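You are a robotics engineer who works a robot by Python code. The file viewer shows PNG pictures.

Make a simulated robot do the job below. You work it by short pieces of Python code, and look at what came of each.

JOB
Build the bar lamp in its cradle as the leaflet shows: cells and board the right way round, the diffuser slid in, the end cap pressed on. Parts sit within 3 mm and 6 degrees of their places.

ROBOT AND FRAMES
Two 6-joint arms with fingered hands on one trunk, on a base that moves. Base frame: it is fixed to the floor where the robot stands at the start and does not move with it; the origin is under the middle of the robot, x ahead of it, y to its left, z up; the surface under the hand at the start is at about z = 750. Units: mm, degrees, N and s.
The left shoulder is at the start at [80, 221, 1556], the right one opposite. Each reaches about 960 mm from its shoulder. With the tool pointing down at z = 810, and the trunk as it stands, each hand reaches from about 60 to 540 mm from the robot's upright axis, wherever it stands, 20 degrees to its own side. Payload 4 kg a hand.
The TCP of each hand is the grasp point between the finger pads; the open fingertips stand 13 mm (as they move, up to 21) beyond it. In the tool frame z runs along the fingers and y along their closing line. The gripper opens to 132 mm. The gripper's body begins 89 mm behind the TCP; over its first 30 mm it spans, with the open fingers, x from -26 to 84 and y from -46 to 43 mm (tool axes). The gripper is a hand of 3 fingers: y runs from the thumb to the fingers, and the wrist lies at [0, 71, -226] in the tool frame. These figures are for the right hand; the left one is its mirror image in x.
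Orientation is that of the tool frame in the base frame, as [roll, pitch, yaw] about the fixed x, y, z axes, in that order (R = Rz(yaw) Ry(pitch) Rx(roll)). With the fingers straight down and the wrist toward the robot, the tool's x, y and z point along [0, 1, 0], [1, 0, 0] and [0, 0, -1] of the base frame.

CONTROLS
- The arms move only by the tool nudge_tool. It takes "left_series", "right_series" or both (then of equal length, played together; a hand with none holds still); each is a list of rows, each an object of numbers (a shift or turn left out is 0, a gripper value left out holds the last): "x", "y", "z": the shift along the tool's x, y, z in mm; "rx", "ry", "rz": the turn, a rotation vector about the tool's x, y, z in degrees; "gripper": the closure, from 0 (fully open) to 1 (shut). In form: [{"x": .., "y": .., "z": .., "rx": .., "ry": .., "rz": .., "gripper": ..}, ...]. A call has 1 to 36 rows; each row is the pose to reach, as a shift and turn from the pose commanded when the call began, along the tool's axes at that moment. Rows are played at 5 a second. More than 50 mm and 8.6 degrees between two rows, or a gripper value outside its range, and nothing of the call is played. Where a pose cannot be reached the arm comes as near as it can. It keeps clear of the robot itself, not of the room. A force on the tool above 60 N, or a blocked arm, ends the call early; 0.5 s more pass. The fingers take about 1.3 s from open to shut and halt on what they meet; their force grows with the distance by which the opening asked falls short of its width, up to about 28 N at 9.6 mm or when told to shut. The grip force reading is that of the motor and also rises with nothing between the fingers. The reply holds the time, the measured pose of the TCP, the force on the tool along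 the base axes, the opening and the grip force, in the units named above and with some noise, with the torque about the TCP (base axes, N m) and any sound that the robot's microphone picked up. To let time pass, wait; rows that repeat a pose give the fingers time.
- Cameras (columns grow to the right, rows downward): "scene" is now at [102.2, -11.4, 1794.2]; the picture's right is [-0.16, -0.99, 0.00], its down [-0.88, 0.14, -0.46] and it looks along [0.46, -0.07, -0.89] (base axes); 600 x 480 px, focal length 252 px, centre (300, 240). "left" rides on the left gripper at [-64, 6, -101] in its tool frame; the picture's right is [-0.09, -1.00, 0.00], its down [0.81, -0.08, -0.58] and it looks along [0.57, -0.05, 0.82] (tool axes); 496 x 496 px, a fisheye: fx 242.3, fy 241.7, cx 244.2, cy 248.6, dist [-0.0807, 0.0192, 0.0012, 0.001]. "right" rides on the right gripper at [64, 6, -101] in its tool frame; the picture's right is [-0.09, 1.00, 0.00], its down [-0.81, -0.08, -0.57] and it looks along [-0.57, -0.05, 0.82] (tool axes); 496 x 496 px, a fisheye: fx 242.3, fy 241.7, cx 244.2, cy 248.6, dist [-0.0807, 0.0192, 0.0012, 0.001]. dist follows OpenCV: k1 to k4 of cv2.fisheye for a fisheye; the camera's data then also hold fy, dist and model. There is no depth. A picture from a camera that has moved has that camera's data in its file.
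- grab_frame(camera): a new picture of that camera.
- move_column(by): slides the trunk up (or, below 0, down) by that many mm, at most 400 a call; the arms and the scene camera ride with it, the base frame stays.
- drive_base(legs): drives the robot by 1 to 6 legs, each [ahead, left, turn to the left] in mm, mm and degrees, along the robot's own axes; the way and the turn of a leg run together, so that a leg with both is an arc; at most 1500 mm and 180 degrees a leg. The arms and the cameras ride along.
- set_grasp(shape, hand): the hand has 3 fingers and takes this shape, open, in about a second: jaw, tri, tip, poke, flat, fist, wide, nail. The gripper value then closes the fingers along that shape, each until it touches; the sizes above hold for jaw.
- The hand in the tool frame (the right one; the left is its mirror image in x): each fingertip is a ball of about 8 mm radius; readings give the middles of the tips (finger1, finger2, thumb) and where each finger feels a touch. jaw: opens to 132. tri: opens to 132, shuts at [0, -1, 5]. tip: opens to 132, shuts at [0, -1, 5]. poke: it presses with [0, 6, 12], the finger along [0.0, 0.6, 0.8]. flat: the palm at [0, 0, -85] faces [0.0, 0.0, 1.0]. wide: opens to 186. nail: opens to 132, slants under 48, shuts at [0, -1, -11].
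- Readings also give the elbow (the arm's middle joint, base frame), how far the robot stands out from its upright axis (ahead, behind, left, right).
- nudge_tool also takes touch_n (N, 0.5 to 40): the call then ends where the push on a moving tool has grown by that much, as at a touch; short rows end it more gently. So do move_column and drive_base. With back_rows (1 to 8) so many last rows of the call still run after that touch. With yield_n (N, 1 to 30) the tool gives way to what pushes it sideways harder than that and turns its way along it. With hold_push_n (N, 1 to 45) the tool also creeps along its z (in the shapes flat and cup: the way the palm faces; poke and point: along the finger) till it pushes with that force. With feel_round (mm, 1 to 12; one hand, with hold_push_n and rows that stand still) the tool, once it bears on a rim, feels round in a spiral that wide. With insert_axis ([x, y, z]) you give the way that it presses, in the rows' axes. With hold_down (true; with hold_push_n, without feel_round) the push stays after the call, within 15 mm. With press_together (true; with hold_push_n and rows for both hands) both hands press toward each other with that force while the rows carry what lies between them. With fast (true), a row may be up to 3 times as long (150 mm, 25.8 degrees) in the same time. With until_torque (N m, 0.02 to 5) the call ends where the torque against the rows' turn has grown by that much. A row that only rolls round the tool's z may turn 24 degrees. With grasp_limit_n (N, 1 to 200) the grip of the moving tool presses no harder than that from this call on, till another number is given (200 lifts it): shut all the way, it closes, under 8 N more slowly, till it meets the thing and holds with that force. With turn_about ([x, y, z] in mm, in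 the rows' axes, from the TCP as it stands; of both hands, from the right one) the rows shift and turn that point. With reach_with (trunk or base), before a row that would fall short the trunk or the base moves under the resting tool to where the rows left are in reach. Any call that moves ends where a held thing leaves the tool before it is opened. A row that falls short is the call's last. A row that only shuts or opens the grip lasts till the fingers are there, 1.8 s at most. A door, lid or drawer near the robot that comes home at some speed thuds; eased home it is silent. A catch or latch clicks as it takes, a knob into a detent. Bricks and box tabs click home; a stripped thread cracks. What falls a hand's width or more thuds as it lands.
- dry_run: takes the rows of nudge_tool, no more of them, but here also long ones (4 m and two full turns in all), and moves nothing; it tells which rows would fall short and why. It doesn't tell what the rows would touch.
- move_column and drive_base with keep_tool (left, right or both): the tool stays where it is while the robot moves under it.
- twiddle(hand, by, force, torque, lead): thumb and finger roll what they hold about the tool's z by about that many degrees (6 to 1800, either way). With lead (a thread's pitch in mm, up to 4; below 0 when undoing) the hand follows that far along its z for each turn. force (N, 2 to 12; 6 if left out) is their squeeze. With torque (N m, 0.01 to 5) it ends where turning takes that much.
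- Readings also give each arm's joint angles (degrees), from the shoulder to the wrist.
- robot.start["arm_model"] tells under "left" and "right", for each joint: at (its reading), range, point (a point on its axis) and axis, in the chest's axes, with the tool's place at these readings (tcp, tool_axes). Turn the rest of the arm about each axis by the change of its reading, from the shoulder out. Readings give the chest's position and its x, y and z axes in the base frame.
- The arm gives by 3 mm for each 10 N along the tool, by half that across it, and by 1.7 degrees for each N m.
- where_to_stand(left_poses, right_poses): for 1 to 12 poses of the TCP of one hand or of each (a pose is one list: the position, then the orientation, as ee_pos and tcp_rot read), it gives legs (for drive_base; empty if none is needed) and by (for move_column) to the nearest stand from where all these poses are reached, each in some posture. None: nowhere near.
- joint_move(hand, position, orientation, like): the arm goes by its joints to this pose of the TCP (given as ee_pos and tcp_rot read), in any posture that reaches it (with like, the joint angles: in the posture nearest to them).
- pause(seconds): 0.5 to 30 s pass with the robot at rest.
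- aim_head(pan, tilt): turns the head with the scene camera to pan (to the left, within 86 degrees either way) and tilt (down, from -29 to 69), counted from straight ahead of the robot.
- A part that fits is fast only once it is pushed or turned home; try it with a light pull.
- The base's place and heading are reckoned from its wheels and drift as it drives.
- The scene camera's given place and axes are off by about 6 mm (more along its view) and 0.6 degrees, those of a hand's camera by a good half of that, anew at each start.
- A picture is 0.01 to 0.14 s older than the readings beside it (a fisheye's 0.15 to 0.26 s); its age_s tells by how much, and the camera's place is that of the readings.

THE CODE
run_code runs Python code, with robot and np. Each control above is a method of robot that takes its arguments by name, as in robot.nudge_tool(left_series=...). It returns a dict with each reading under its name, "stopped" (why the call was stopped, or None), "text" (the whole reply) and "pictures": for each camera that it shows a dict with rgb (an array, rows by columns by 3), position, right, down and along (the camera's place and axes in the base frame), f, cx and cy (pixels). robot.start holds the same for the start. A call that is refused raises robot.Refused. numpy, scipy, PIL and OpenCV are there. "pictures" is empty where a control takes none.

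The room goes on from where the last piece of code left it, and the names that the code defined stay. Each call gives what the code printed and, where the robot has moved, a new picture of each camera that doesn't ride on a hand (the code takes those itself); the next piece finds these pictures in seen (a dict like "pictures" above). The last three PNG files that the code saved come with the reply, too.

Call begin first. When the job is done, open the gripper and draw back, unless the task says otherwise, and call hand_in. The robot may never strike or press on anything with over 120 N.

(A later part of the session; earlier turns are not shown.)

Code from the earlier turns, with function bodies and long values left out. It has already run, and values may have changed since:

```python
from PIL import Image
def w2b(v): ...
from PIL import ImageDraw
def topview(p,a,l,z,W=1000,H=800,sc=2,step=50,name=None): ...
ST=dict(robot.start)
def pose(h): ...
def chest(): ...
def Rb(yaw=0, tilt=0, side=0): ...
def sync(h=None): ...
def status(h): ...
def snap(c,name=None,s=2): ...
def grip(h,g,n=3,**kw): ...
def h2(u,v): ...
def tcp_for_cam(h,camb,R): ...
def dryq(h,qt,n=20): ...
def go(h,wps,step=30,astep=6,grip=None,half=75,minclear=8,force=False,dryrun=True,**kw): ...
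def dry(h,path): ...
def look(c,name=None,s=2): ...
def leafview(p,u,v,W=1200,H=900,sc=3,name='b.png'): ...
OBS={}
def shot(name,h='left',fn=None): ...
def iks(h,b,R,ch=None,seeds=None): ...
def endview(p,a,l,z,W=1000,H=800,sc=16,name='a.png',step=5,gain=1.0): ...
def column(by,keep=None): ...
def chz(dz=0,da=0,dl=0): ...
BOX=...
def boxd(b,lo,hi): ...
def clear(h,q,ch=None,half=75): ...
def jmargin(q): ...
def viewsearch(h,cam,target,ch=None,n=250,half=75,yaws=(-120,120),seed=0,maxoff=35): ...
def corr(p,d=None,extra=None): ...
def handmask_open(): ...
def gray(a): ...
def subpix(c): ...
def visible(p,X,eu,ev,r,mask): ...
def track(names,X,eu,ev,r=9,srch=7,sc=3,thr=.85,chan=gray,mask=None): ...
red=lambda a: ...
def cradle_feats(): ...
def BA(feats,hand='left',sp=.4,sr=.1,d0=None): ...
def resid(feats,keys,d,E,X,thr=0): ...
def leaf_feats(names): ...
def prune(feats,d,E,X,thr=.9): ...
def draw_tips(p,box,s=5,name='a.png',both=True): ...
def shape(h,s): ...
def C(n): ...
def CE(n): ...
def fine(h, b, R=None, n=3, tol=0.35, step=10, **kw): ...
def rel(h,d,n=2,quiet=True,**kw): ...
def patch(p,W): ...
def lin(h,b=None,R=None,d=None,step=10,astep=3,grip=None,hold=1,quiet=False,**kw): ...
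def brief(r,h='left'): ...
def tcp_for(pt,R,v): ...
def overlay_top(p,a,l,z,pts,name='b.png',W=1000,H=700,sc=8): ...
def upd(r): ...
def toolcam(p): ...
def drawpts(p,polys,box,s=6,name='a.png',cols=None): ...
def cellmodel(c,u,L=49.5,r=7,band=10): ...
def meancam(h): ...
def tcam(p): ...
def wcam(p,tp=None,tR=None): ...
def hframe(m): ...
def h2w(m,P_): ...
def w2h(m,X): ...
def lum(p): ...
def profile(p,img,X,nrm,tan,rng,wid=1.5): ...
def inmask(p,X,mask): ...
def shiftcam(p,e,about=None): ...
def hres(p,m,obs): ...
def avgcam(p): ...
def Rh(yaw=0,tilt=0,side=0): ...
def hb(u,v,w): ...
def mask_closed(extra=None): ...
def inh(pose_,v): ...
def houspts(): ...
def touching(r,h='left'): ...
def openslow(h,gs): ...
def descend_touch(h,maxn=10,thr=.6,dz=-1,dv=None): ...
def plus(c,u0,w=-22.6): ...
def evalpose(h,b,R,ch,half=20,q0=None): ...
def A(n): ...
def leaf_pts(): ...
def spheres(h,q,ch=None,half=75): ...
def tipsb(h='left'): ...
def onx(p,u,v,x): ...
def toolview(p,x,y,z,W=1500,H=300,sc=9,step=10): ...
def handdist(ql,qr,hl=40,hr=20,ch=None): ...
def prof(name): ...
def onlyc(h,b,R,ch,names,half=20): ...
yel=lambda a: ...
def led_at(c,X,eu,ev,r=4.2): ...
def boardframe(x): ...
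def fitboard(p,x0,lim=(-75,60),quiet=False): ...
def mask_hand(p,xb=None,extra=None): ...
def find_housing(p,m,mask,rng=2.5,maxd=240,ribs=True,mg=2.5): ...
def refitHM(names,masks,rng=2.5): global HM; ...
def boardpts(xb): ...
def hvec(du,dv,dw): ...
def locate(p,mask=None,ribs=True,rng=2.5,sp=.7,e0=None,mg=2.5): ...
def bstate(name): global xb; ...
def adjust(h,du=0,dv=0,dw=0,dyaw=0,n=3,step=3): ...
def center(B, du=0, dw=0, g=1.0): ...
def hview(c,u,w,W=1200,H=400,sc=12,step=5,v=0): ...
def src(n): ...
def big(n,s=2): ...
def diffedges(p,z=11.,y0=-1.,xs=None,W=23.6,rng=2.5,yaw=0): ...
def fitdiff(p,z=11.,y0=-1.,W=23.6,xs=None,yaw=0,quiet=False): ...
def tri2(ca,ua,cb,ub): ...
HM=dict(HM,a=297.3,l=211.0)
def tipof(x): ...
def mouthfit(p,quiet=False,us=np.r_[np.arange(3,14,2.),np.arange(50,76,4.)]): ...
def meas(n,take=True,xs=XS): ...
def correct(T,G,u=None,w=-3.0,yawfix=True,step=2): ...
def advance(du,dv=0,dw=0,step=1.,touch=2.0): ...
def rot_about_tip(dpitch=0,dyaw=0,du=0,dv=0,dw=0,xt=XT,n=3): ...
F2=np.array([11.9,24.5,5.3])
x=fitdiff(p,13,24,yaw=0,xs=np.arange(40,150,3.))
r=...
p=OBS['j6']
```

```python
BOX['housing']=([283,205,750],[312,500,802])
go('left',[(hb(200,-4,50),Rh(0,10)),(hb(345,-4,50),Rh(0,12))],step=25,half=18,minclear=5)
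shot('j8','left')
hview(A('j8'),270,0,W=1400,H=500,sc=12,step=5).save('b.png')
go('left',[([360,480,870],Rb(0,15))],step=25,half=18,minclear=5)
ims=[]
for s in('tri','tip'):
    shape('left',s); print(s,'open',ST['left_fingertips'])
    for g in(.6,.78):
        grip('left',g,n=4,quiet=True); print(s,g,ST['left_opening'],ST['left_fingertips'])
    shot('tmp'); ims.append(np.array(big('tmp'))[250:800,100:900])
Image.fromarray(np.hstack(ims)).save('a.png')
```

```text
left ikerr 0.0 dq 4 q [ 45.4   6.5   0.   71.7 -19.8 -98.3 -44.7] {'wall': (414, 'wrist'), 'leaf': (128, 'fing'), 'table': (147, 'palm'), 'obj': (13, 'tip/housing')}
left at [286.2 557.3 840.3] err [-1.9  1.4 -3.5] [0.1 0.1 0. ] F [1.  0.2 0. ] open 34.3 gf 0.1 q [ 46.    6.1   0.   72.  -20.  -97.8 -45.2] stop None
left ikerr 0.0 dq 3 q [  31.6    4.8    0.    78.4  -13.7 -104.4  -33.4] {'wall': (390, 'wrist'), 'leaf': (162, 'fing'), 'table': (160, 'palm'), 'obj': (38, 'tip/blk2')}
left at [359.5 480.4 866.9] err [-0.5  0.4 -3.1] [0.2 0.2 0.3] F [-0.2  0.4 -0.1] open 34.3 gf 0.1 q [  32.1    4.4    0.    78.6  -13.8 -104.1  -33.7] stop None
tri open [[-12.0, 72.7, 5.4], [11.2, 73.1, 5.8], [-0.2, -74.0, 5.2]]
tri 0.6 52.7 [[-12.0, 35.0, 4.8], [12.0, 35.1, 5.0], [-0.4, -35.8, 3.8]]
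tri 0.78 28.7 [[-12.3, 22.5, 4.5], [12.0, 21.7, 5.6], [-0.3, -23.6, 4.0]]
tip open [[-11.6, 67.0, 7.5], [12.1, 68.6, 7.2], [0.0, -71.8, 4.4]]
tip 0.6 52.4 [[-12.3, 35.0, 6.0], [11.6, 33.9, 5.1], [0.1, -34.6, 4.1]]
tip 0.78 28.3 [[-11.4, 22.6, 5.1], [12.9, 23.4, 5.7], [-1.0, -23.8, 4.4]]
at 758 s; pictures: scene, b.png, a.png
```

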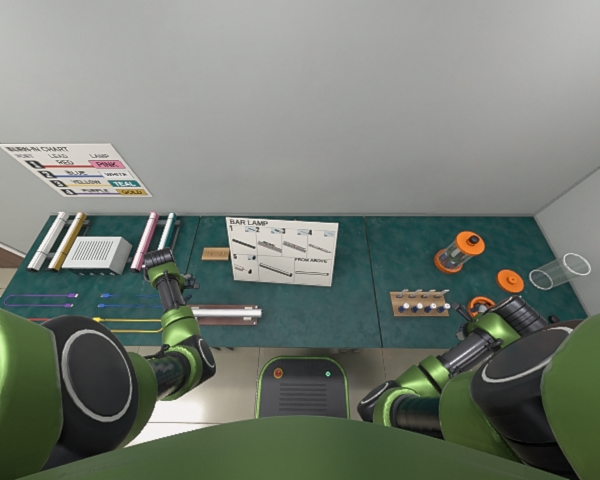

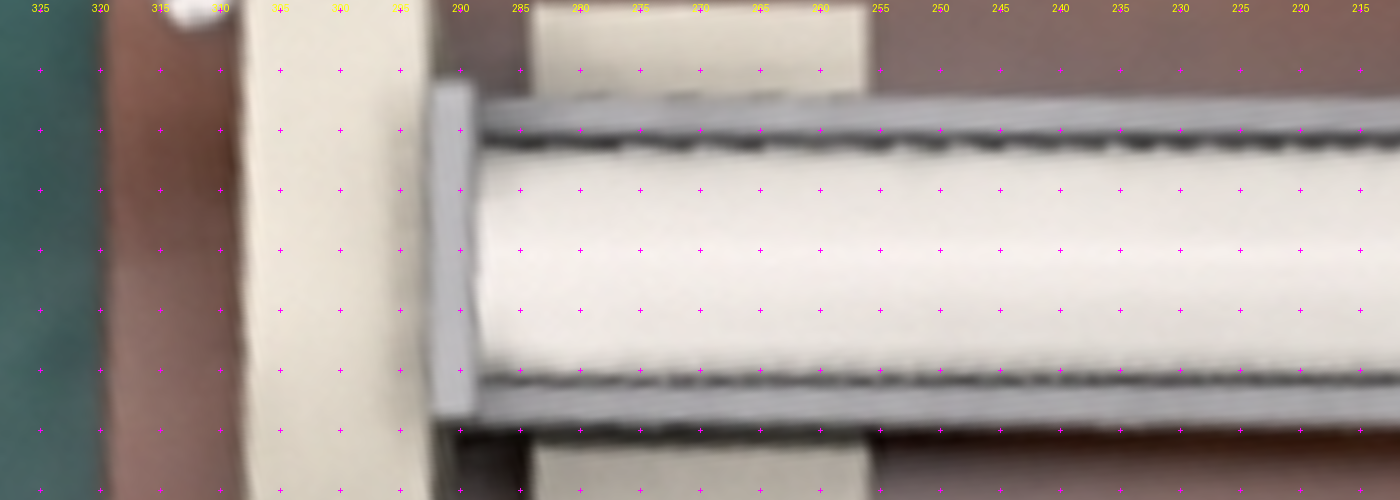

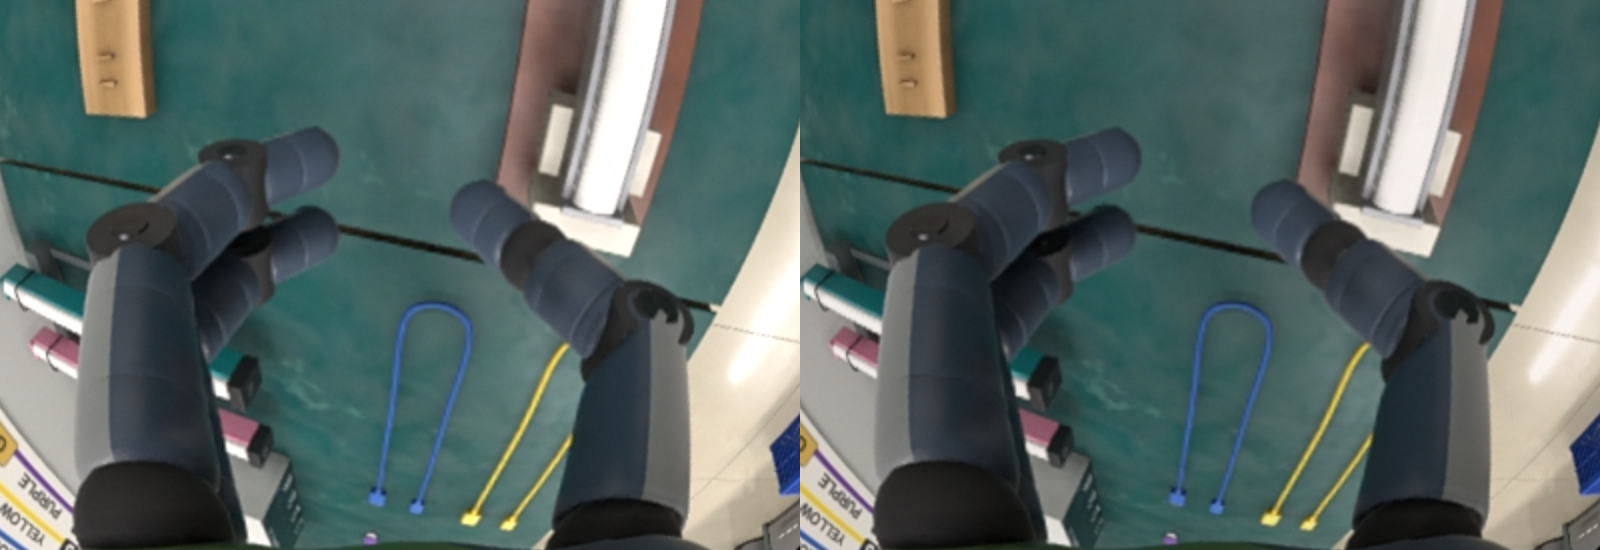

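```python
shape('left','jaw'); grip('left',.7,n=4,quiet=True)
c=w2b(chest()[0]); print(c)
def opts(h,b,R,ba,bl,dz,half=22):
    ch=chz(dz,ba-c[0],bl-c[1]); out=[]
    for q in iks(h,b,R,ch):
        cl=clear(h,q,ch,half); out.append((q.round().astype(int).tolist(),round(jmargin(q)),{k:v for k,v in cl.items() if v[0]<25}))
    return out
IGN=['cap','housing']
print('PICK')
for ba,bl in((212,208),(100,208),(212,42),(100,42)):
    for dz in(0,-80,-160):
        o=opts('left',[643,449,773],Rb(17,2.5,-58),ba,bl,dz)
        if o: print(ba,bl,dz,o)
print('MOUNT')
for ba,bl in((-42,42),(-42,-100),(-120,-100),(-42,-200),(50,-100),(-150,-200)):
    for dz in(0,-80,-160):
        o=opts('left',[297,202,791],Rb(180,2.5,-58),ba,bl,dz)
        if o: print(ba,bl,dz,o)
```

```text
[ -43.2   39.9 1554.1]
PICK
212 208 -80 [([30, 27, 0, 19, 30, -105, -47], 7, {'obj': (-5, 'fing/tray')}), ([30, 27, 0, 20, -150, 105, 134], 8, {'obj': (-5, 'fing/tray')})]
MOUNT
-42 42 0 [([-52, 16, 0, 22, 112, 75, 70], 10, {'obj': (23, 'tip/cradle')}), ([-52, 16, 0, 22, -68, -75, -110], 10, {'obj': (23, 'tip/cradle')})]
-42 42 -80 [([-52, -1, 0, 64, 116, 85, 47], 30, {'obj': (23, 'tip/cradle')}), ([-52, -1, 0, 64, -64, -85, -133], 30, {'obj': (23, 'tip/cradle')})]
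-42 42 -160 [([-52, -6, 0, 85, 117, 92, 33], 23, {'obj': (23, 'tip/cradle')}), ([-52, -6, 0, 85, -63, -92, -147], 23, {'obj': (23, 'tip/cradle')})]
-42 -100 0 [([-30, -4, 0, 50, 100, 62, 58], 38, {'obj': (23, 'tip/cradle')}), ([-30, -4, 0, 50, -80, -62, -122], 38, {'obj': (23, 'tip/cradle')})]
-42 -100 -80 [([-30, -15, 0, 78, 108, 66, 39], 49, {'obj': (23, 'tip/cradle')}), ([-30, -15, 0, 78, -72, -66, -140], 32, {'obj': (23, 'tip/cradle')})]
-42 -100 -160 [([-30, -20, 0, 97, 113, 71, 26], 44, {'obj': (23, 'tip/cradle')}), ([-30, -20, 0, 97, -67, -71, -154], 18, {'obj': (23, 'tip/cradle')})]
-120 -100 0 [([-23, 9, 0, 34, 93, 57, 61], 22, {'obj': (23, 'tip/cradle')}), ([-23, 9, 0, 34, -87, -57, -119], 22, {'obj': (23, 'tip/cradle')})]
-120 -100 -80 [([-23, -4, 0, 68, 106, 60, 36], 55, {'obj': (23, 'tip/cradle')}), ([-23, -4, 0, 68, -74, -60, -143], 29, {'obj': (23, 'tip/cradle')})]
-120 -100 -160 [([-23, -10, 0, 88, 113, 65, 21], 50, {'obj': (23, 'tip/cradle')}), ([-23, -10, 0, 88, -67, -65, -159], 13, {'obj': (23, 'tip/cradle')})]
-42 -200 0 [([-4, -9, 0, 55, 82, 44, 57], 39, {'obj': (23, 'tip/cradle')}), ([-4, -9, 0, 55, -98, -44, -123], 39, {'obj': (23, 'tip/cradle')})]
-42 -200 -80 [([-4, -19, 0, 81, 99, 44, 34], 39, {'obj': (23, 'tip/cradle')}), ([-4, -18, 0, 81, -81, -44, -146], 26, {'obj': (23, 'tip/cradle')})]
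-42 -200 -160 [([-4, -24, 0, 100, 112, 47, 16], 42, {'obj': (23, 'tip/cradle')}), ([-4, -24, 0, 100, -68, -47, -164], 8, {'obj': (23, 'tip/cradle')})]
50 -100 0 [([-47, -15, 0, 60, 110, 73, 62], 42, {'obj': (23, 'tip/cradle')}), ([-47, -15, 0, 60, -70, -73, -118], 42, {'obj': (23, 'tip/cradle')})]
50 -100 -80 [([-46, -24, 0, 84, 113, 79, 48], 36, {'obj': (23, 'tip/cradle')}), ([-47, -24, 0, 84, -67, -79, -132], 36, {'obj': (23, 'tip/cradle')})]
50 -100 -160 [([-46, -31, 0, 103, 115, 84, 36], 31, {'obj': (23, 'tip/cradle')}), ([-46, -31, 0, 103, -65, -84, -144], 28, {'obj': (23, 'tip/cradle')})]
-150 -200 0 [([-3, 11, 0, 30, 77, 44, 64], 18, {'obj': (23, 'tip/cradle')}), ([-3, 11, 0, 30, -103, -44, -116], 18, {'obj': (23, 'tip/cradle')})]
-150 -200 -80 [([-3, -3, 0, 67, 101, 43, 31], 38, {'obj': (23, 'tip/cradle')}), ([-3, -3, 0, 67, -79, -43, -149], 23, {'obj': (23, 'tip/cradle')})]
-150 -200 -160 [([-3, -9, 0, 87, 115, 48, 12], 43, {'obj': (23, 'tip/cradle')}), ([-3, -9, 0, 87, -65, -48, -168], 4, {'obj': (23, 'tip/cradle')})]
at 761 s; pictures: scene
```

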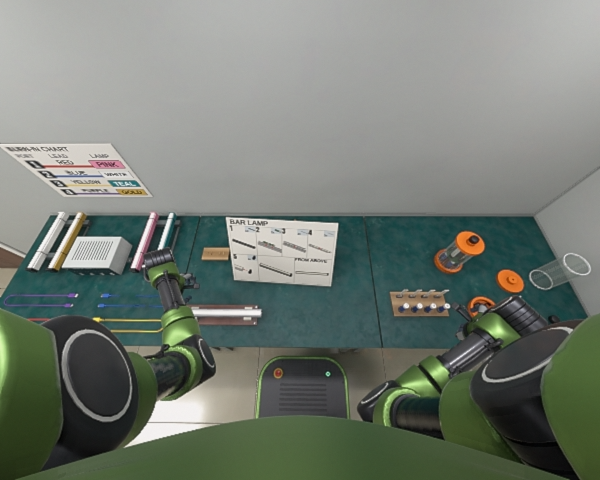

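```python
print('PICK')
for yaw in(-73,107):
  for ba,bl in((212,208),(150,208),(200,120),(200,42)):
    for dz in(0,-40):
        o=opts('left',[643,449,783],Rb(yaw,2.5),ba,bl,dz,half=20)
        if o: print(yaw,ba,bl,dz,o)
print('SET')
for yaw in(90,-90):
  for ba,bl in((-42,42),(-42,-40)):
    for dz in(0,-60):
        o=opts('left',[297,120,783],Rb(yaw,2.5),ba,bl,dz,half=20)
        if o: print(yaw,ba,bl,dz,o)
print('REGRASP')
for ba,bl in((-42,42),(-42,-40)):
    for dz in(0,-60,-120):
        o=opts('left',[297,120,773],Rb(180,2.5,-58),ba,bl,dz,half=22)
        if o: print(ba,bl,dz,o)
```

```text
PICK
-73 212 208 0 [([-7, 7, 0, 59, -34, -84, -58], 31, {'obj': (22, 'tip/tray')}), ([-7, 7, 0, 59, 146, 84, 122], 18, {'obj': (22, 'tip/tray')})]
-73 212 208 -40 [([-7, 3, 0, 70, -34, -91, -62], 24, {'obj': (22, 'tip/tray')}), ([-7, 3, 0, 70, 146, 91, 118], 18, {'obj': (22, 'tip/tray')})]
-73 150 208 0 [([-6, 20, 0, 40, -35, -79, -55], 28, {'obj': (22, 'tip/tray')}), ([-6, 20, 0, 40, 145, 79, 125], 19, {'obj': (22, 'tip/tray')})]
-73 150 208 -40 [([-6, 15, 0, 56, -34, -87, -61], 28, {'obj': (22, 'tip/tray')}), ([-6, 14, 0, 56, 146, 87, 119], 18, {'obj': (22, 'tip/tray')})]
-73 200 120 0 [([6, 9, 0, 56, -38, -76, -67], 39, {'leaf': (15, 'fore'), 'obj': (22, 'tip/tray')}), ([6, 9, 0, 56, 142, 76, 113], 22, {'leaf': (15, 'fore'), 'obj': (22, 'tip/tray')})]
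-73 200 120 -40 [([6, 6, 0, 68, -37, -83, -72], 32, {'leaf': (13, 'fore'), 'obj': (22, 'tip/tray')}), ([6, 6, 0, 68, 143, 83, 108], 21, {'leaf': (13, 'fore'), 'obj': (22, 'tip/tray')})]
-73 200 42 0 [([17, 13, 0, 51, -41, -69, -74], 39, {'leaf': (7, 'fore'), 'obj': (22, 'tip/tray')}), ([17, 13, 0, 51, 139, 69, 106], 25, {'leaf': (7, 'fore'), 'obj': (22, 'tip/tray')})]
-73 200 42 -40 [([17, 9, 0, 64, -39, -76, -80], 39, {'leaf': (2, 'fore'), 'obj': (22, 'tip/tray')}), ([17, 9, 0, 64, 141, 76, 100], 23, {'leaf': (2, 'fore'), 'obj': (22, 'tip/tray')})]
107 212 208 0 [([12, 2, 0, 65, 40, -69, 79], 46, {'obj': (11, 'tip/tray')}), ([12, 2, 0, 65, -140, 69, -101], 24, {'obj': (11, 'tip/tray')})]
107 212 208 -40 [([12, -1, 0, 76, 39, -75, 84], 40, {'obj': (11, 'tip/tray')}), ([12, -1, 0, 76, -141, 75, -96], 23, {'obj': (11, 'tip/tray')})]
107 150 208 0 [([10, 13, 0, 51, 42, -66, 78], 39, {'obj': (11, 'tip/tray')}), ([10, 13, 0, 51, -138, 66, -102], 26, {'obj': (11, 'tip/tray')})]
107 150 208 -40 [([10, 9, 0, 64, 39, -73, 84], 42, {'obj': (11, 'tip/tray')}), ([10, 9, 0, 64, -141, 73, -96], 23, {'obj': (11, 'tip/tray')})]
107 200 120 0 [([24, 9, 0, 56, 39, -75, 68], 40, {'obj': (11, 'tip/tray')}), ([24, 9, 0, 56, -142, 75, -112], 22, {'obj': (11, 'tip/tray')})]
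107 200 120 -40 [([24, 5, 0, 68, 37, -82, 74], 33, {'obj': (11, 'tip/tray')}), ([24, 5, 0, 68, -143, 82, -106], 21, {'obj': (11, 'tip/tray')})]
107 200 42 0 [([34, 17, 0, 45, 36, -78, 59], 33, {'obj': (11, 'tip/tray')}), ([34, 17, 0, 45, -144, 78, -121], 20, {'obj': (11, 'tip/tray')})]
107 200 42 -40 [([34, 12, 0, 59, 36, -86, 65], 29, {'obj': (11, 'tip/tray')}), ([34, 12, 0, 59, -144, 86, -115], 20, {'obj': (11, 'tip/tray')})]
SET
90 -42 42 0 [([-18, -9, 0, 76, 41, -62, 89], 53, {}), ([-18, -9, 0, 76, -139, 62, -91], 25, {})]
90 -42 42 -60 [([-18, -13, 0, 91, 38, -70, 96], 45, {}), ([-18, -13, 0, 91, -142, 70, -84], 22, {})]
90 -42 -40 0 [([-1, -11, 0, 78, 40, -72, 76], 43, {}), ([-1, -11, 0, 78, -140, 72, -104], 24, {})]
90 -42 -40 -60 [([-1, -15, 0, 92, 38, -80, 83], 35, {}), ([-1, -15, 0, 92, -142, 80, -97], 22, {})]
-90 -42 42 0 [([-38, 0, 0, 67, -29, -92, -47], 23, {}), ([-38, 0, 0, 67, 151, 92, 133], 13, {})]
-90 -42 42 -60 [([-38, -4, 0, 83, -29, -102, -52], 13, {}), ([-38, -4, 0, 83, 151, 102, 128], 13, {})]
-90 -42 -40 0 [([-26, -7, 0, 74, -34, -86, -57], 29, {}), ([-26, -7, 0, 74, 146, 86, 123], 18, {})]
-90 -42 -40 -60 [([-26, -11, 0, 89, -34, -95, -63], 20, {}), ([-26, -11, 0, 89, 146, 95, 117], 18, {})]
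REGRASP
-42 42 -60 [([-60, 21, 0, 26, 119, 83, 65], 14, {}), ([-60, 21, 0, 26, -61, -83, -115], 14, {})]
-42 42 -120 [([-60, 9, 0, 57, 120, 92, 48], 23, {}), ([-60, 9, 0, 57, -60, -92, -132], 23, {})]
-42 -40 -60 [([-52, 4, 0, 50, 115, 81, 55], 34, {}), ([-52, 4, 0, 50, -65, -81, -125], 34, {})]
-42 -40 -120 [([-52, -3, 0, 71, 117, 87, 43], 28, {}), ([-52, -3, 0, 71, -63, -87, -137], 28, {})]
at 761 s; pictures: none, as the robot has not moved
```

```python
IGN=[]; HM_ins=dict(HM)
go('left',[([375,335,870],Rb(0,15))],step=25,half=22,minclear=8)
r=upd(robot.drive_base(legs=[[0,165,0]])); sync(); print(r['stopped'],w2b(chest()[0])); status('left')
r=upd(robot.drive_base(legs=[[215,0,0]])); sync(); print(r['stopped'],ST['robot x, y, heading'],w2b(chest()[0])); status('left'); status('right')
go('left',[([635,510,835],Rb(0,8))],step=25,half=22,minclear=8)
shot('m0','left','a.png')
topview(A('m0'),643,449,782,W=800,H=800,sc=12,step=5,name='b.png')
```

```text
left ikerr 0.0 dq 4 q [  10.7   -1.7    0.    85.8   -5.2 -108.7  -12.1] {'wall': (375, 'wrist'), 'leaf': (88, 'fing'), 'table': (183, 'palm'), 'obj': (54, 'tip/housing')}
left at [373.6 336.5 866.4] err [-1.4  1.5 -3.6] [0.3 0.1 0.3] F [-0.7 -0.6  0.9] open 39.0 gf 0.1 q [  11.    -2.3    0.    86.3   -5.3 -108.5  -12.2] stop None
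None [ -45.8  209.9 1554.4]
left at [373.3 504.3 866.1] err [0. 0. 0.] [0. 0. 0.] F [-0.6 -0.1  1. ] open 39.0 gf 0.0 q [  11.1   -2.2    0.    86.2   -5.3 -108.5  -12.3] stop None
None [259.3, 65.7, -36.4] [ 173.2  211.6 1553.9]
left at [590.7 505.  866. ] err [0. 0. 0.] [0. 0. 0.] F [ 0.1 -0.6  0.4] open 39.0 gf 0.0 q [  11.    -2.2    0.    86.2   -5.3 -108.5  -12.3] stop None
right at [ 456.3 -292.5 1003.9] err [0. 0. 0.] [0. 0. 0.] F [-0.1 -0.1  0.2] open 38.9 gf 0.1 q [  57.2  -14.3    0.   119.1   -1.5 -111.5  -11.9] stop None
left ikerr 0.0 dq 7 q [   9.5   12.     0.    62.7   -5.6 -106.2  -10.1] {'wall': (86, 'wrist'), 'leaf': (79, 'cam'), 'table': (151, 'palm'), 'obj': (40, 'tip/tray')}
left at [633.9 511.2 836.1] err [-1.1  1.2  1.1] [-0.  -0.4 -0.1] F [-0.1  1.7 -0.2] open 39.0 gf 0.1 q [   9.8   11.1    0.    64.4   -5.7 -106.6  -10.7] stop None
at 769 s; pictures: scene, a.png, b.png
```

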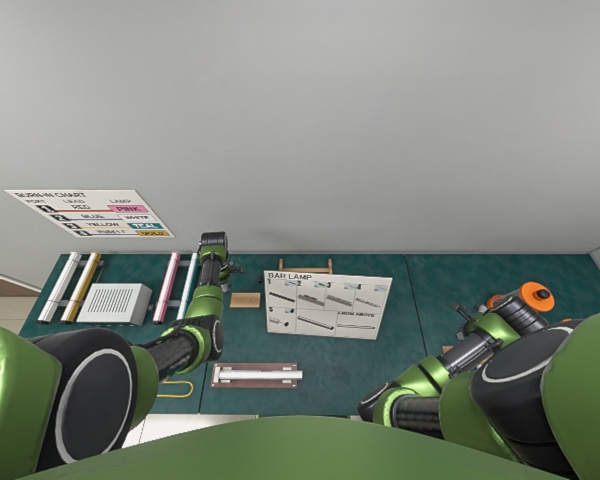

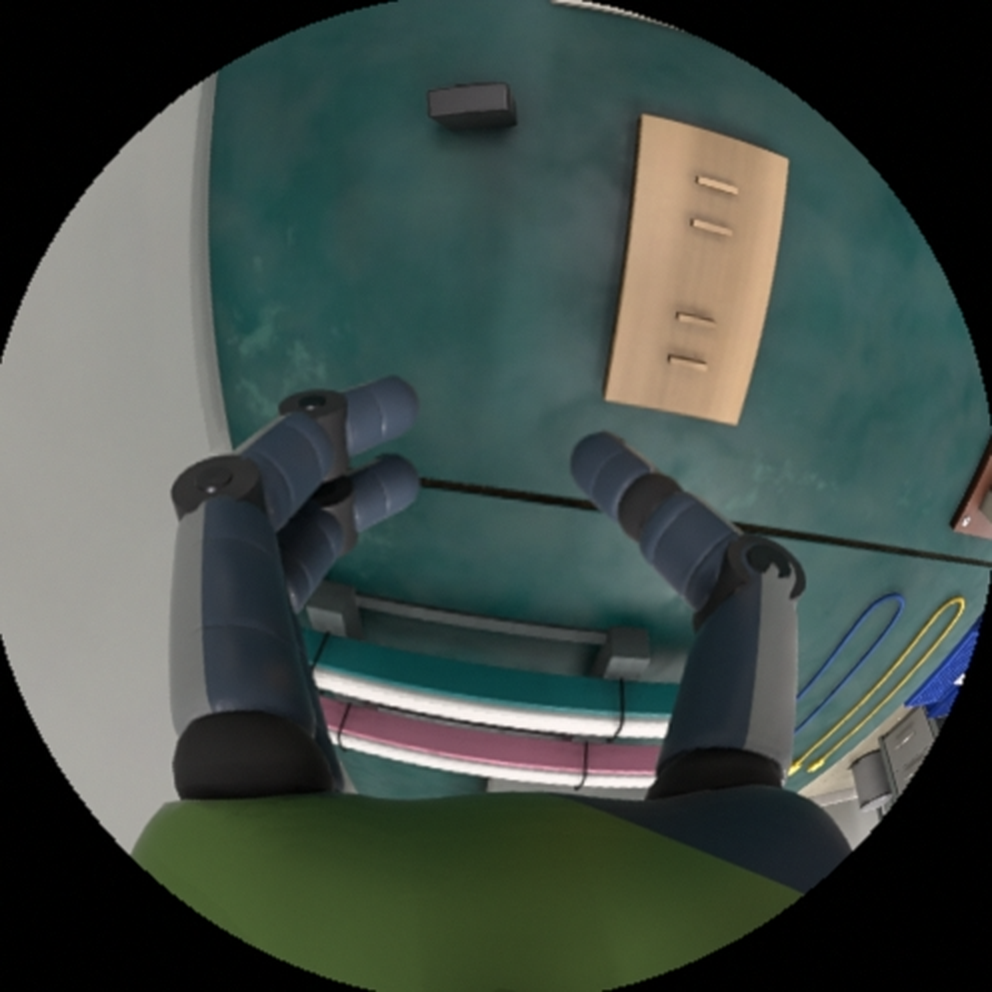

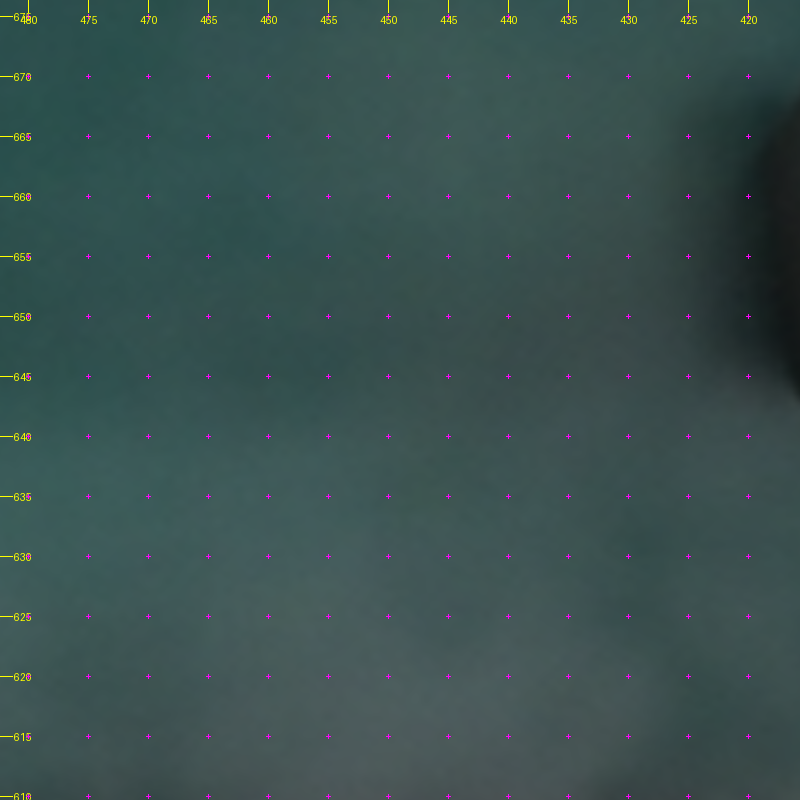

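```python
ims=[]
for n in('t2','k1','d1','m0'):
    ims.append(np.array(topview(A(n),655,405,783,W=500,H=500,sc=8,step=5))); print(n,w2b(A(n)['position']))
Image.fromarray(np.vstack([np.hstack(ims[:2]),np.hstack(ims[2:])])).save('b.png')
```

```text
t2 [595.5 415.8 952.8]
k1 [681.5 519.5 926.5]
d1 [711.1 348.3 917.6]
m0 [626.7 447.2 939.3]
at 769 s; pictures: b.png
```

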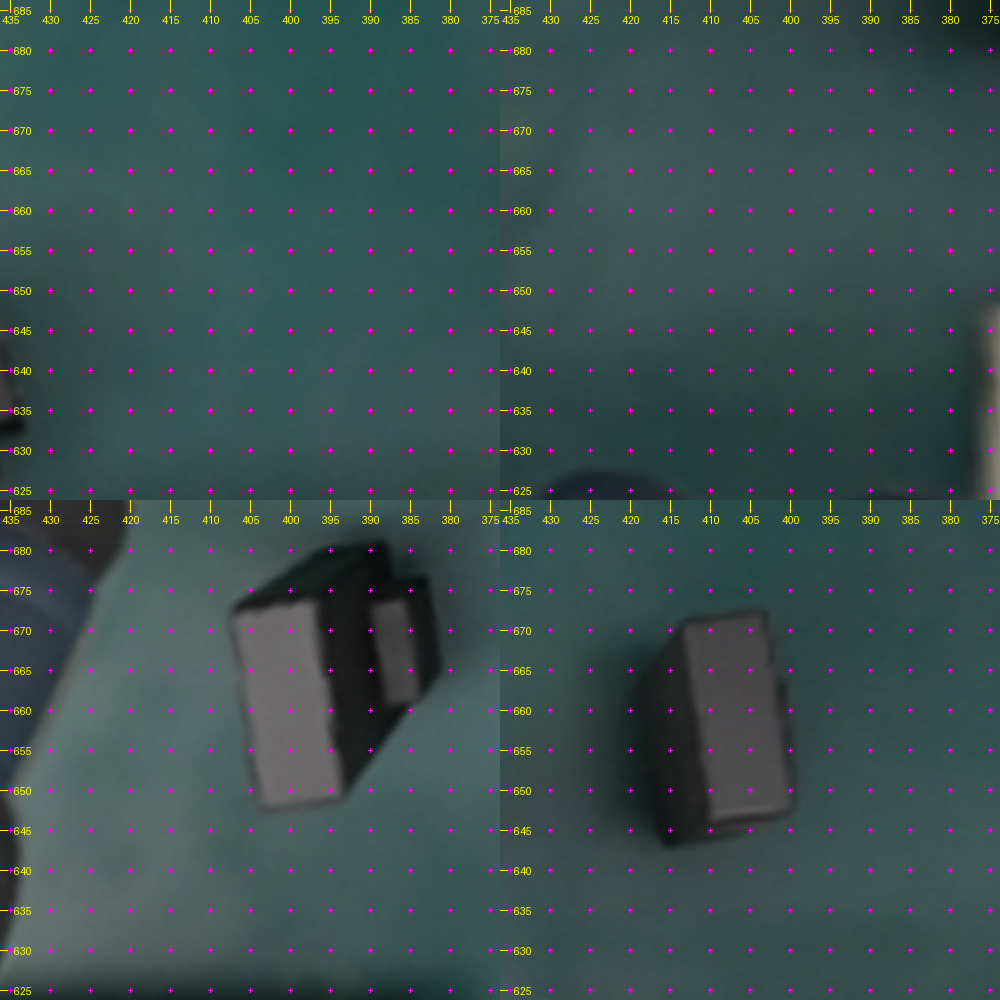

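```python
ims=[]
for n in('t2','w1','w2','k1','k2','k3','k4','k5','k14','k16','k17','d0'):
    im=topview(A(n),650,425,765,W=375,H=330,sc=2.5,step=20); ImageDraw.Draw(im).text((40,310),n+' '+str(w2b(OBS[n]['tool'][0]).round()),fill=(255,255,255)); ims.append(np.array(im))
Image.fromarray(np.vstack([np.hstack(ims[i:i+4]) for i in(0,4,8)])).save('b.png')
```

```text
at 769 s; pictures: b.png
```

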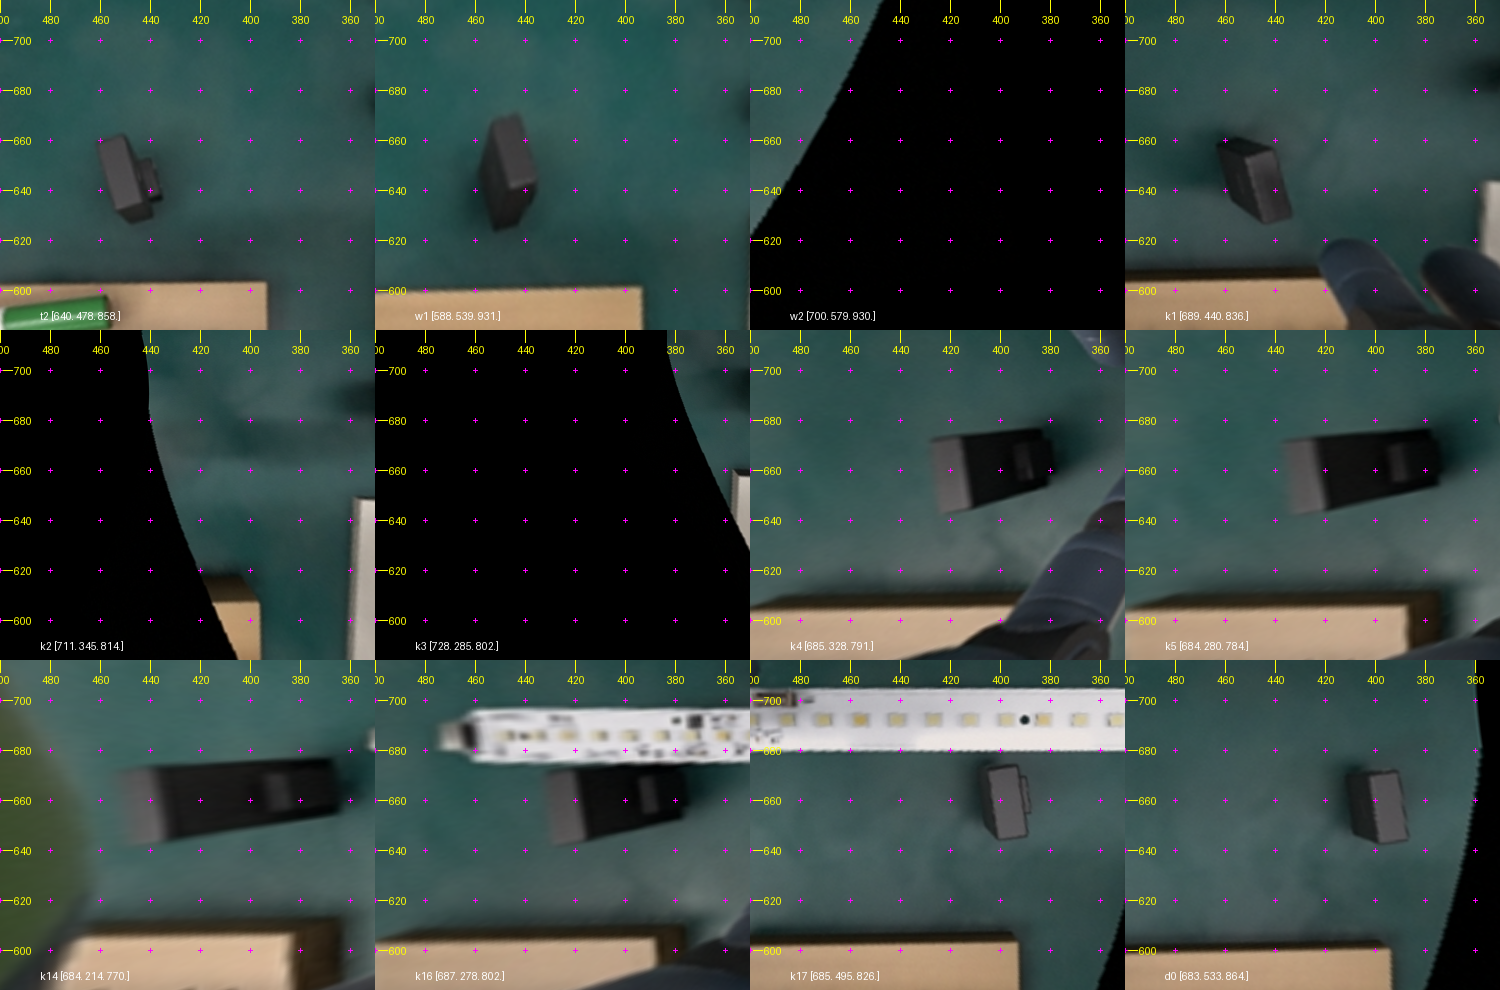

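```python
BOX['cap']=([643,390,750],[676,416,787])
R=Rb(-82,2.5)
go('left',[([690,450,850],Rb(-40,6)),([715,425,835],R)],step=25,half=22,minclear=8)
shot('m1','left','a.png')
go('left',[([660,408,822],R)],step=15,half=22,minclear=8)
shot('m2','left','b.png')
ims=[]
for n in('m0','m1','m2'):
    ims.append(np.array(topview(A(n),658,406,783,W=500,H=500,sc=10,step=5))); print(n,w2b(A(n)['position']))
Image.fromarray(np.hstack(ims)).save('c.png')
```

```text
left ikerr 0.0 dq 4 q [ -8.6  22.8   0.   45.9 -36.2 -82.5 -64.7] {'wall': (32, 'wrist'), 'leaf': (54, 'fore'), 'table': (152, 'palm'), 'obj': (41, 'tip/tray')}
left at [713.9 425.4 837.4] err [-1.1  0.4  2.4] [-0.1 -0.2  0.1] F [ 0.4 -0.3 -1.4] open 39.0 gf 0.1 q [ -8.6  20.9   0.   49.6 -35.9 -83.7 -65.4] stop None
left ikerr 0.0 dq 3 q [-11.9  13.1   0.   57.8 -35.2 -86.1 -63.5] {'wall': (41, 'wrist'), 'leaf': (15, 'fore'), 'table': (139, 'palm'), 'obj': (20, 'tip/cap')}
left at [658.9 408.7 823.2] err [-1.1  0.7  1.2] [-0.1 -0.2  0.1] F [-0.3  0.2 -0.4] open 39.0 gf 0.0 q [-11.8  11.9   0.   60.1 -35.1 -86.7 -63.8] stop None
m0 [626.7 447.2 939.3]
m1 [651.5 412.8 941.1]
m2 [597.  396.1 927.3]
at 776 s; pictures: scene, a.png, b.png, c.png
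```

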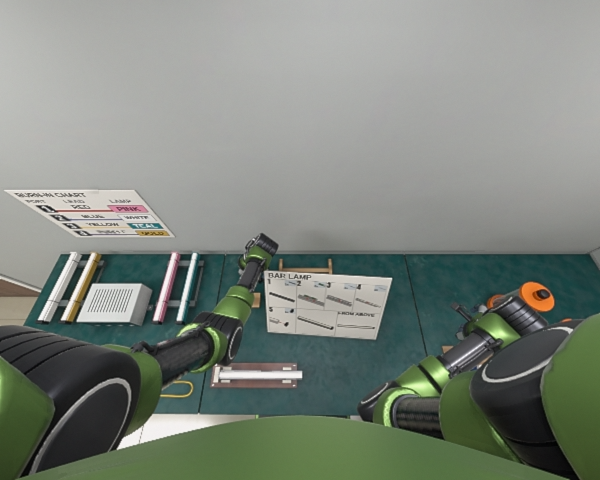

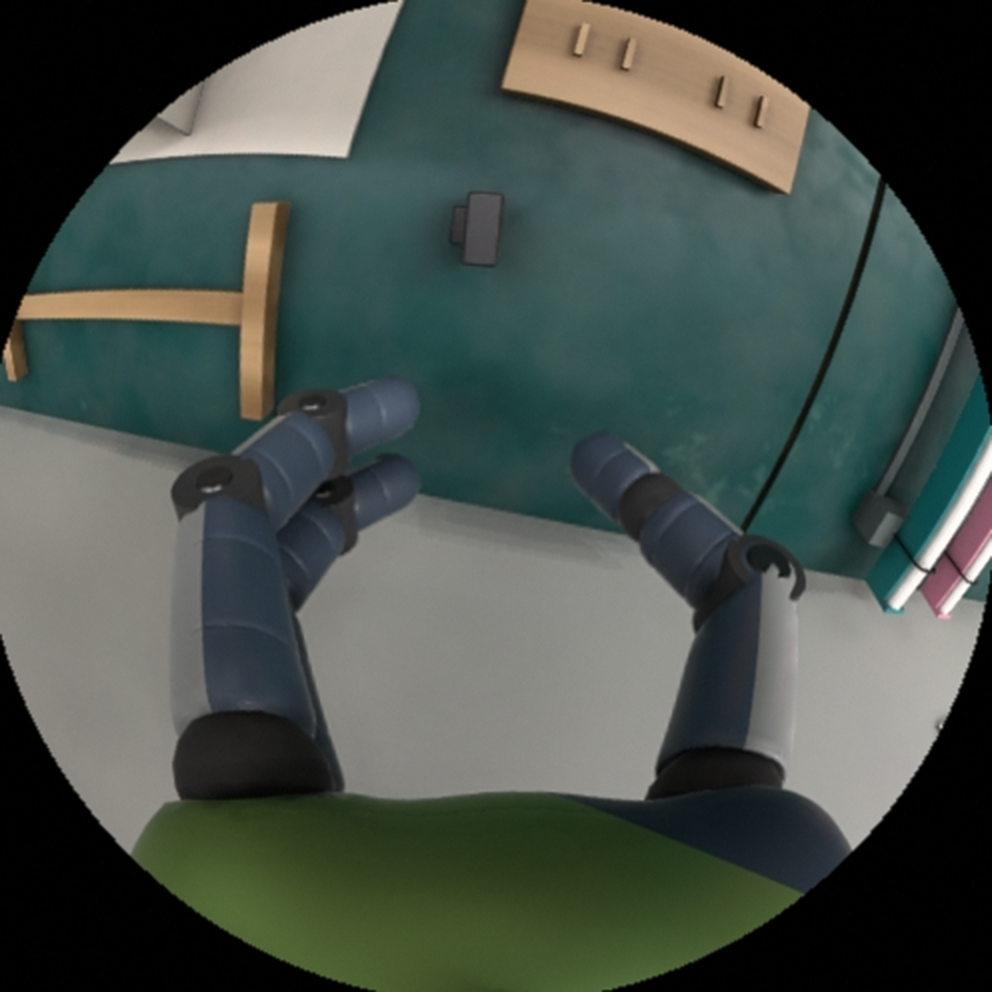

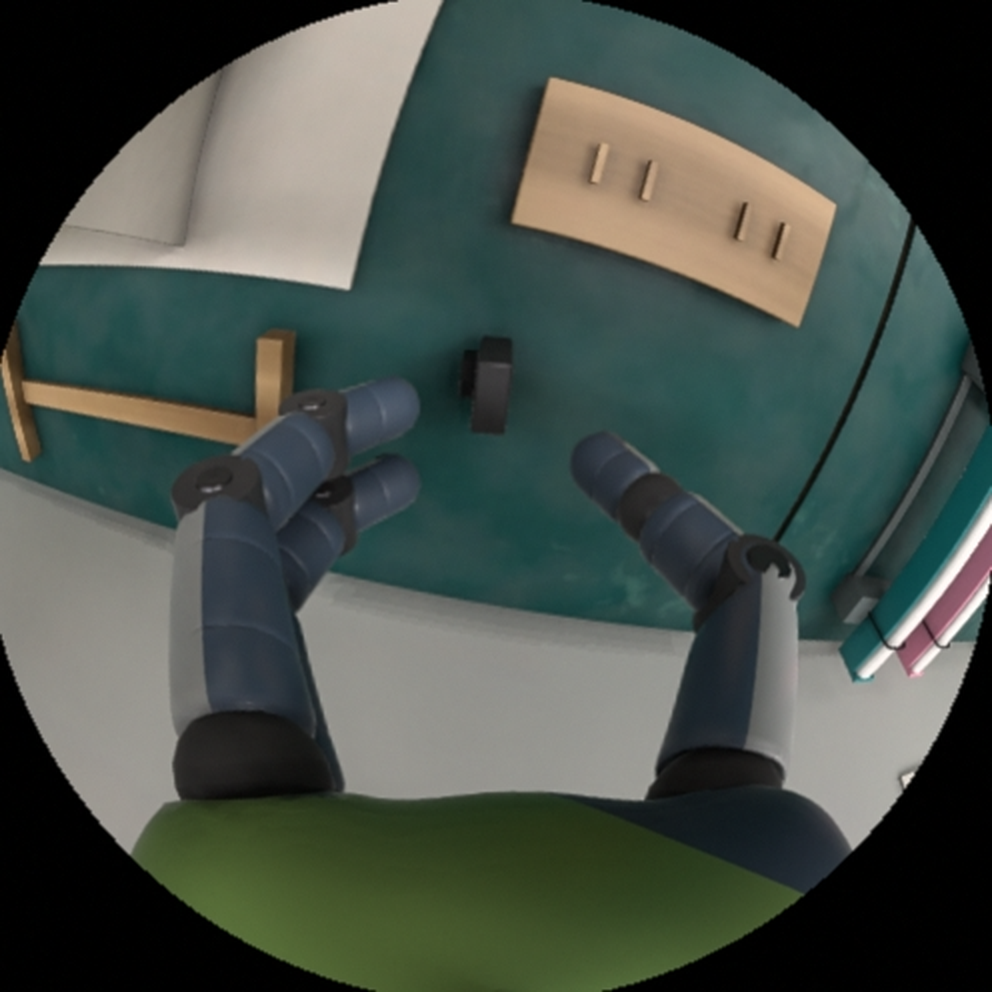

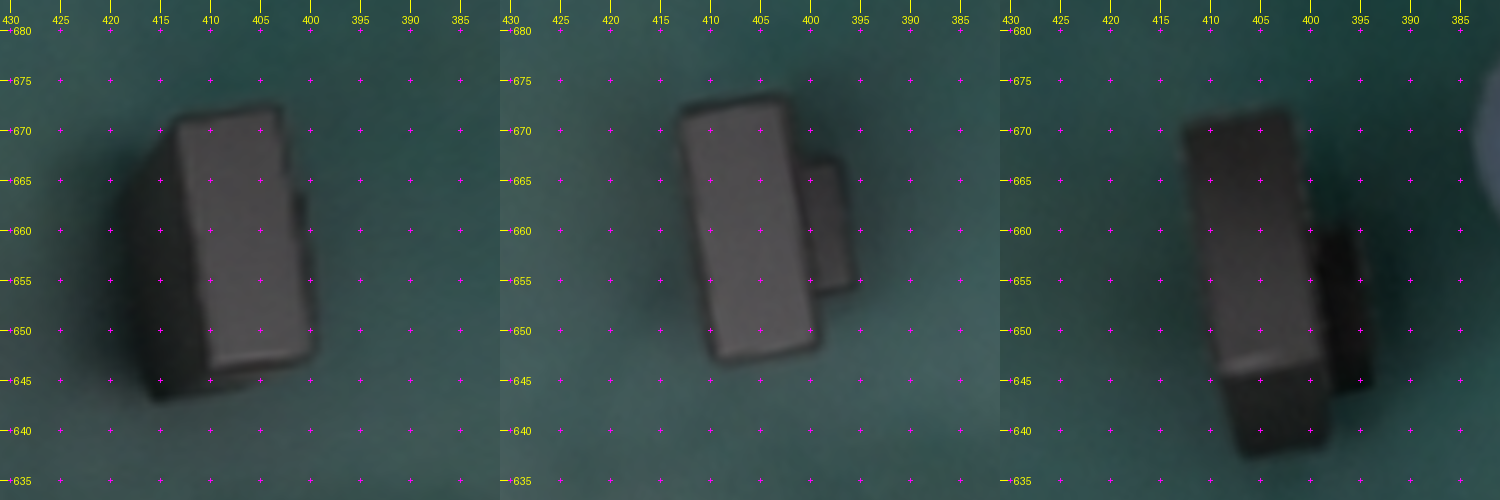

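```python
IGN=['cap']; c=w2b(chest()[0]); print(c)
for yaw,t in((-82,2.5),(-82,7),(98,2.5)):
  for dl in(0,40):
    for dz in(0,25):
        o=opts('left',[660,406,780],Rb(yaw,t),c[0],c[1]+dl,dz,half=18)
        print(yaw,t,dl,dz,o[:1])
```

```text
[ 170.6  210.  1553.8]
-82 2.5 0 0 [([-12, 19, 0, 41, -36, -77, -57], 29, {'leaf': (-7, 'fore')})]
-82 2.5 0 25 [([-12, 26, 0, 24, -38, -69, -50], 12, {'leaf': (0, 'fore')})]
-82 2.5 40 0 [([-17, 21, 0, 37, -34, -79, -52], 25, {'leaf': (-2, 'fore')})]
-82 2.5 40 25 []
-82 7 0 0 [([-10, 17, 0, 45, -32, -76, -61], 33, {'leaf': (6, 'fore')})]
-82 7 0 25 [([-10, 22, 0, 32, -34, -68, -56], 20, {'leaf': (10, 'fore')})]
-82 7 40 0 [([-15, 19, 0, 42, -31, -77, -56], 30, {'leaf': (11, 'fore')})]
-82 7 40 25 [([-15, 25, 0, 26, -33, -69, -51], 14, {'leaf': (15, 'fore')})]
98 2.5 0 0 [([4, 13, 0, 50, 41, -67, 75], 38, {})]
98 2.5 0 25 [([4, 17, 0, 38, 44, -62, 70], 26, {})]
98 2.5 40 0 [([-1, 13, 0, 50, 42, -64, 79], 38, {})]
98 2.5 40 25 [([-1, 17, 0, 39, 45, -58, 74], 27, {})]
at 776 s; pictures: none, as the robot has not moved
```

```python
IGN=[]
go('left',[([655,450,840],Rb(-60,6)),([650,470,840],Rb(10,9))],step=25,astep=7,half=22,minclear=8)
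go('left',[([655,440,835],Rb(60,5)),([660,406,812],Rb(98,2.5))],step=20,astep=7,half=22,minclear=8)
shot('m3','left','a.png')
topview(A('m3'),658,406,781,W=600,H=600,sc=10,step=5,name='b.png'); print(w2b(A('m3')['position']))
```

```text
left ikerr 0.0 dq 6 q [   5.    13.     0.    62.1    2.3 -106.2    4.4] {'wall': (71, 'wrist'), 'leaf': (19, 'fore'), 'table': (140, 'palm'), 'obj': (22, 'tip/cap')}
left at [649.1 470.4 840.7] err [-0.9  0.4  0.7] [ 0.2 -0.4  0.2] F [ 0.4 -0.7  0. ] open 39.0 gf 0.1 q [   5.1   11.7    0.    64.6    2.3 -106.9    4.4] stop None
left ikerr 0.0 dq 6 q [  4.1   9.6   0.   60.7  39.5 -72.6  80.3] {'wall': (59, 'cam'), 'leaf': (72, 'palm'), 'table': (129, 'palm'), 'obj': (9, 'tip/cap')}
left at [659.1 406.2 813.1] err [-0.9  0.2  1.1] [0.1 0.  0.2] F [-0.3 -0.8 -0.4] open 39.0 gf 0.0 q [  4.1   8.4   0.   62.8  39.4 -73.1  81. ] stop None
[721.  418.  917.5]
at 786 s; pictures: scene, a.png, b.png
```

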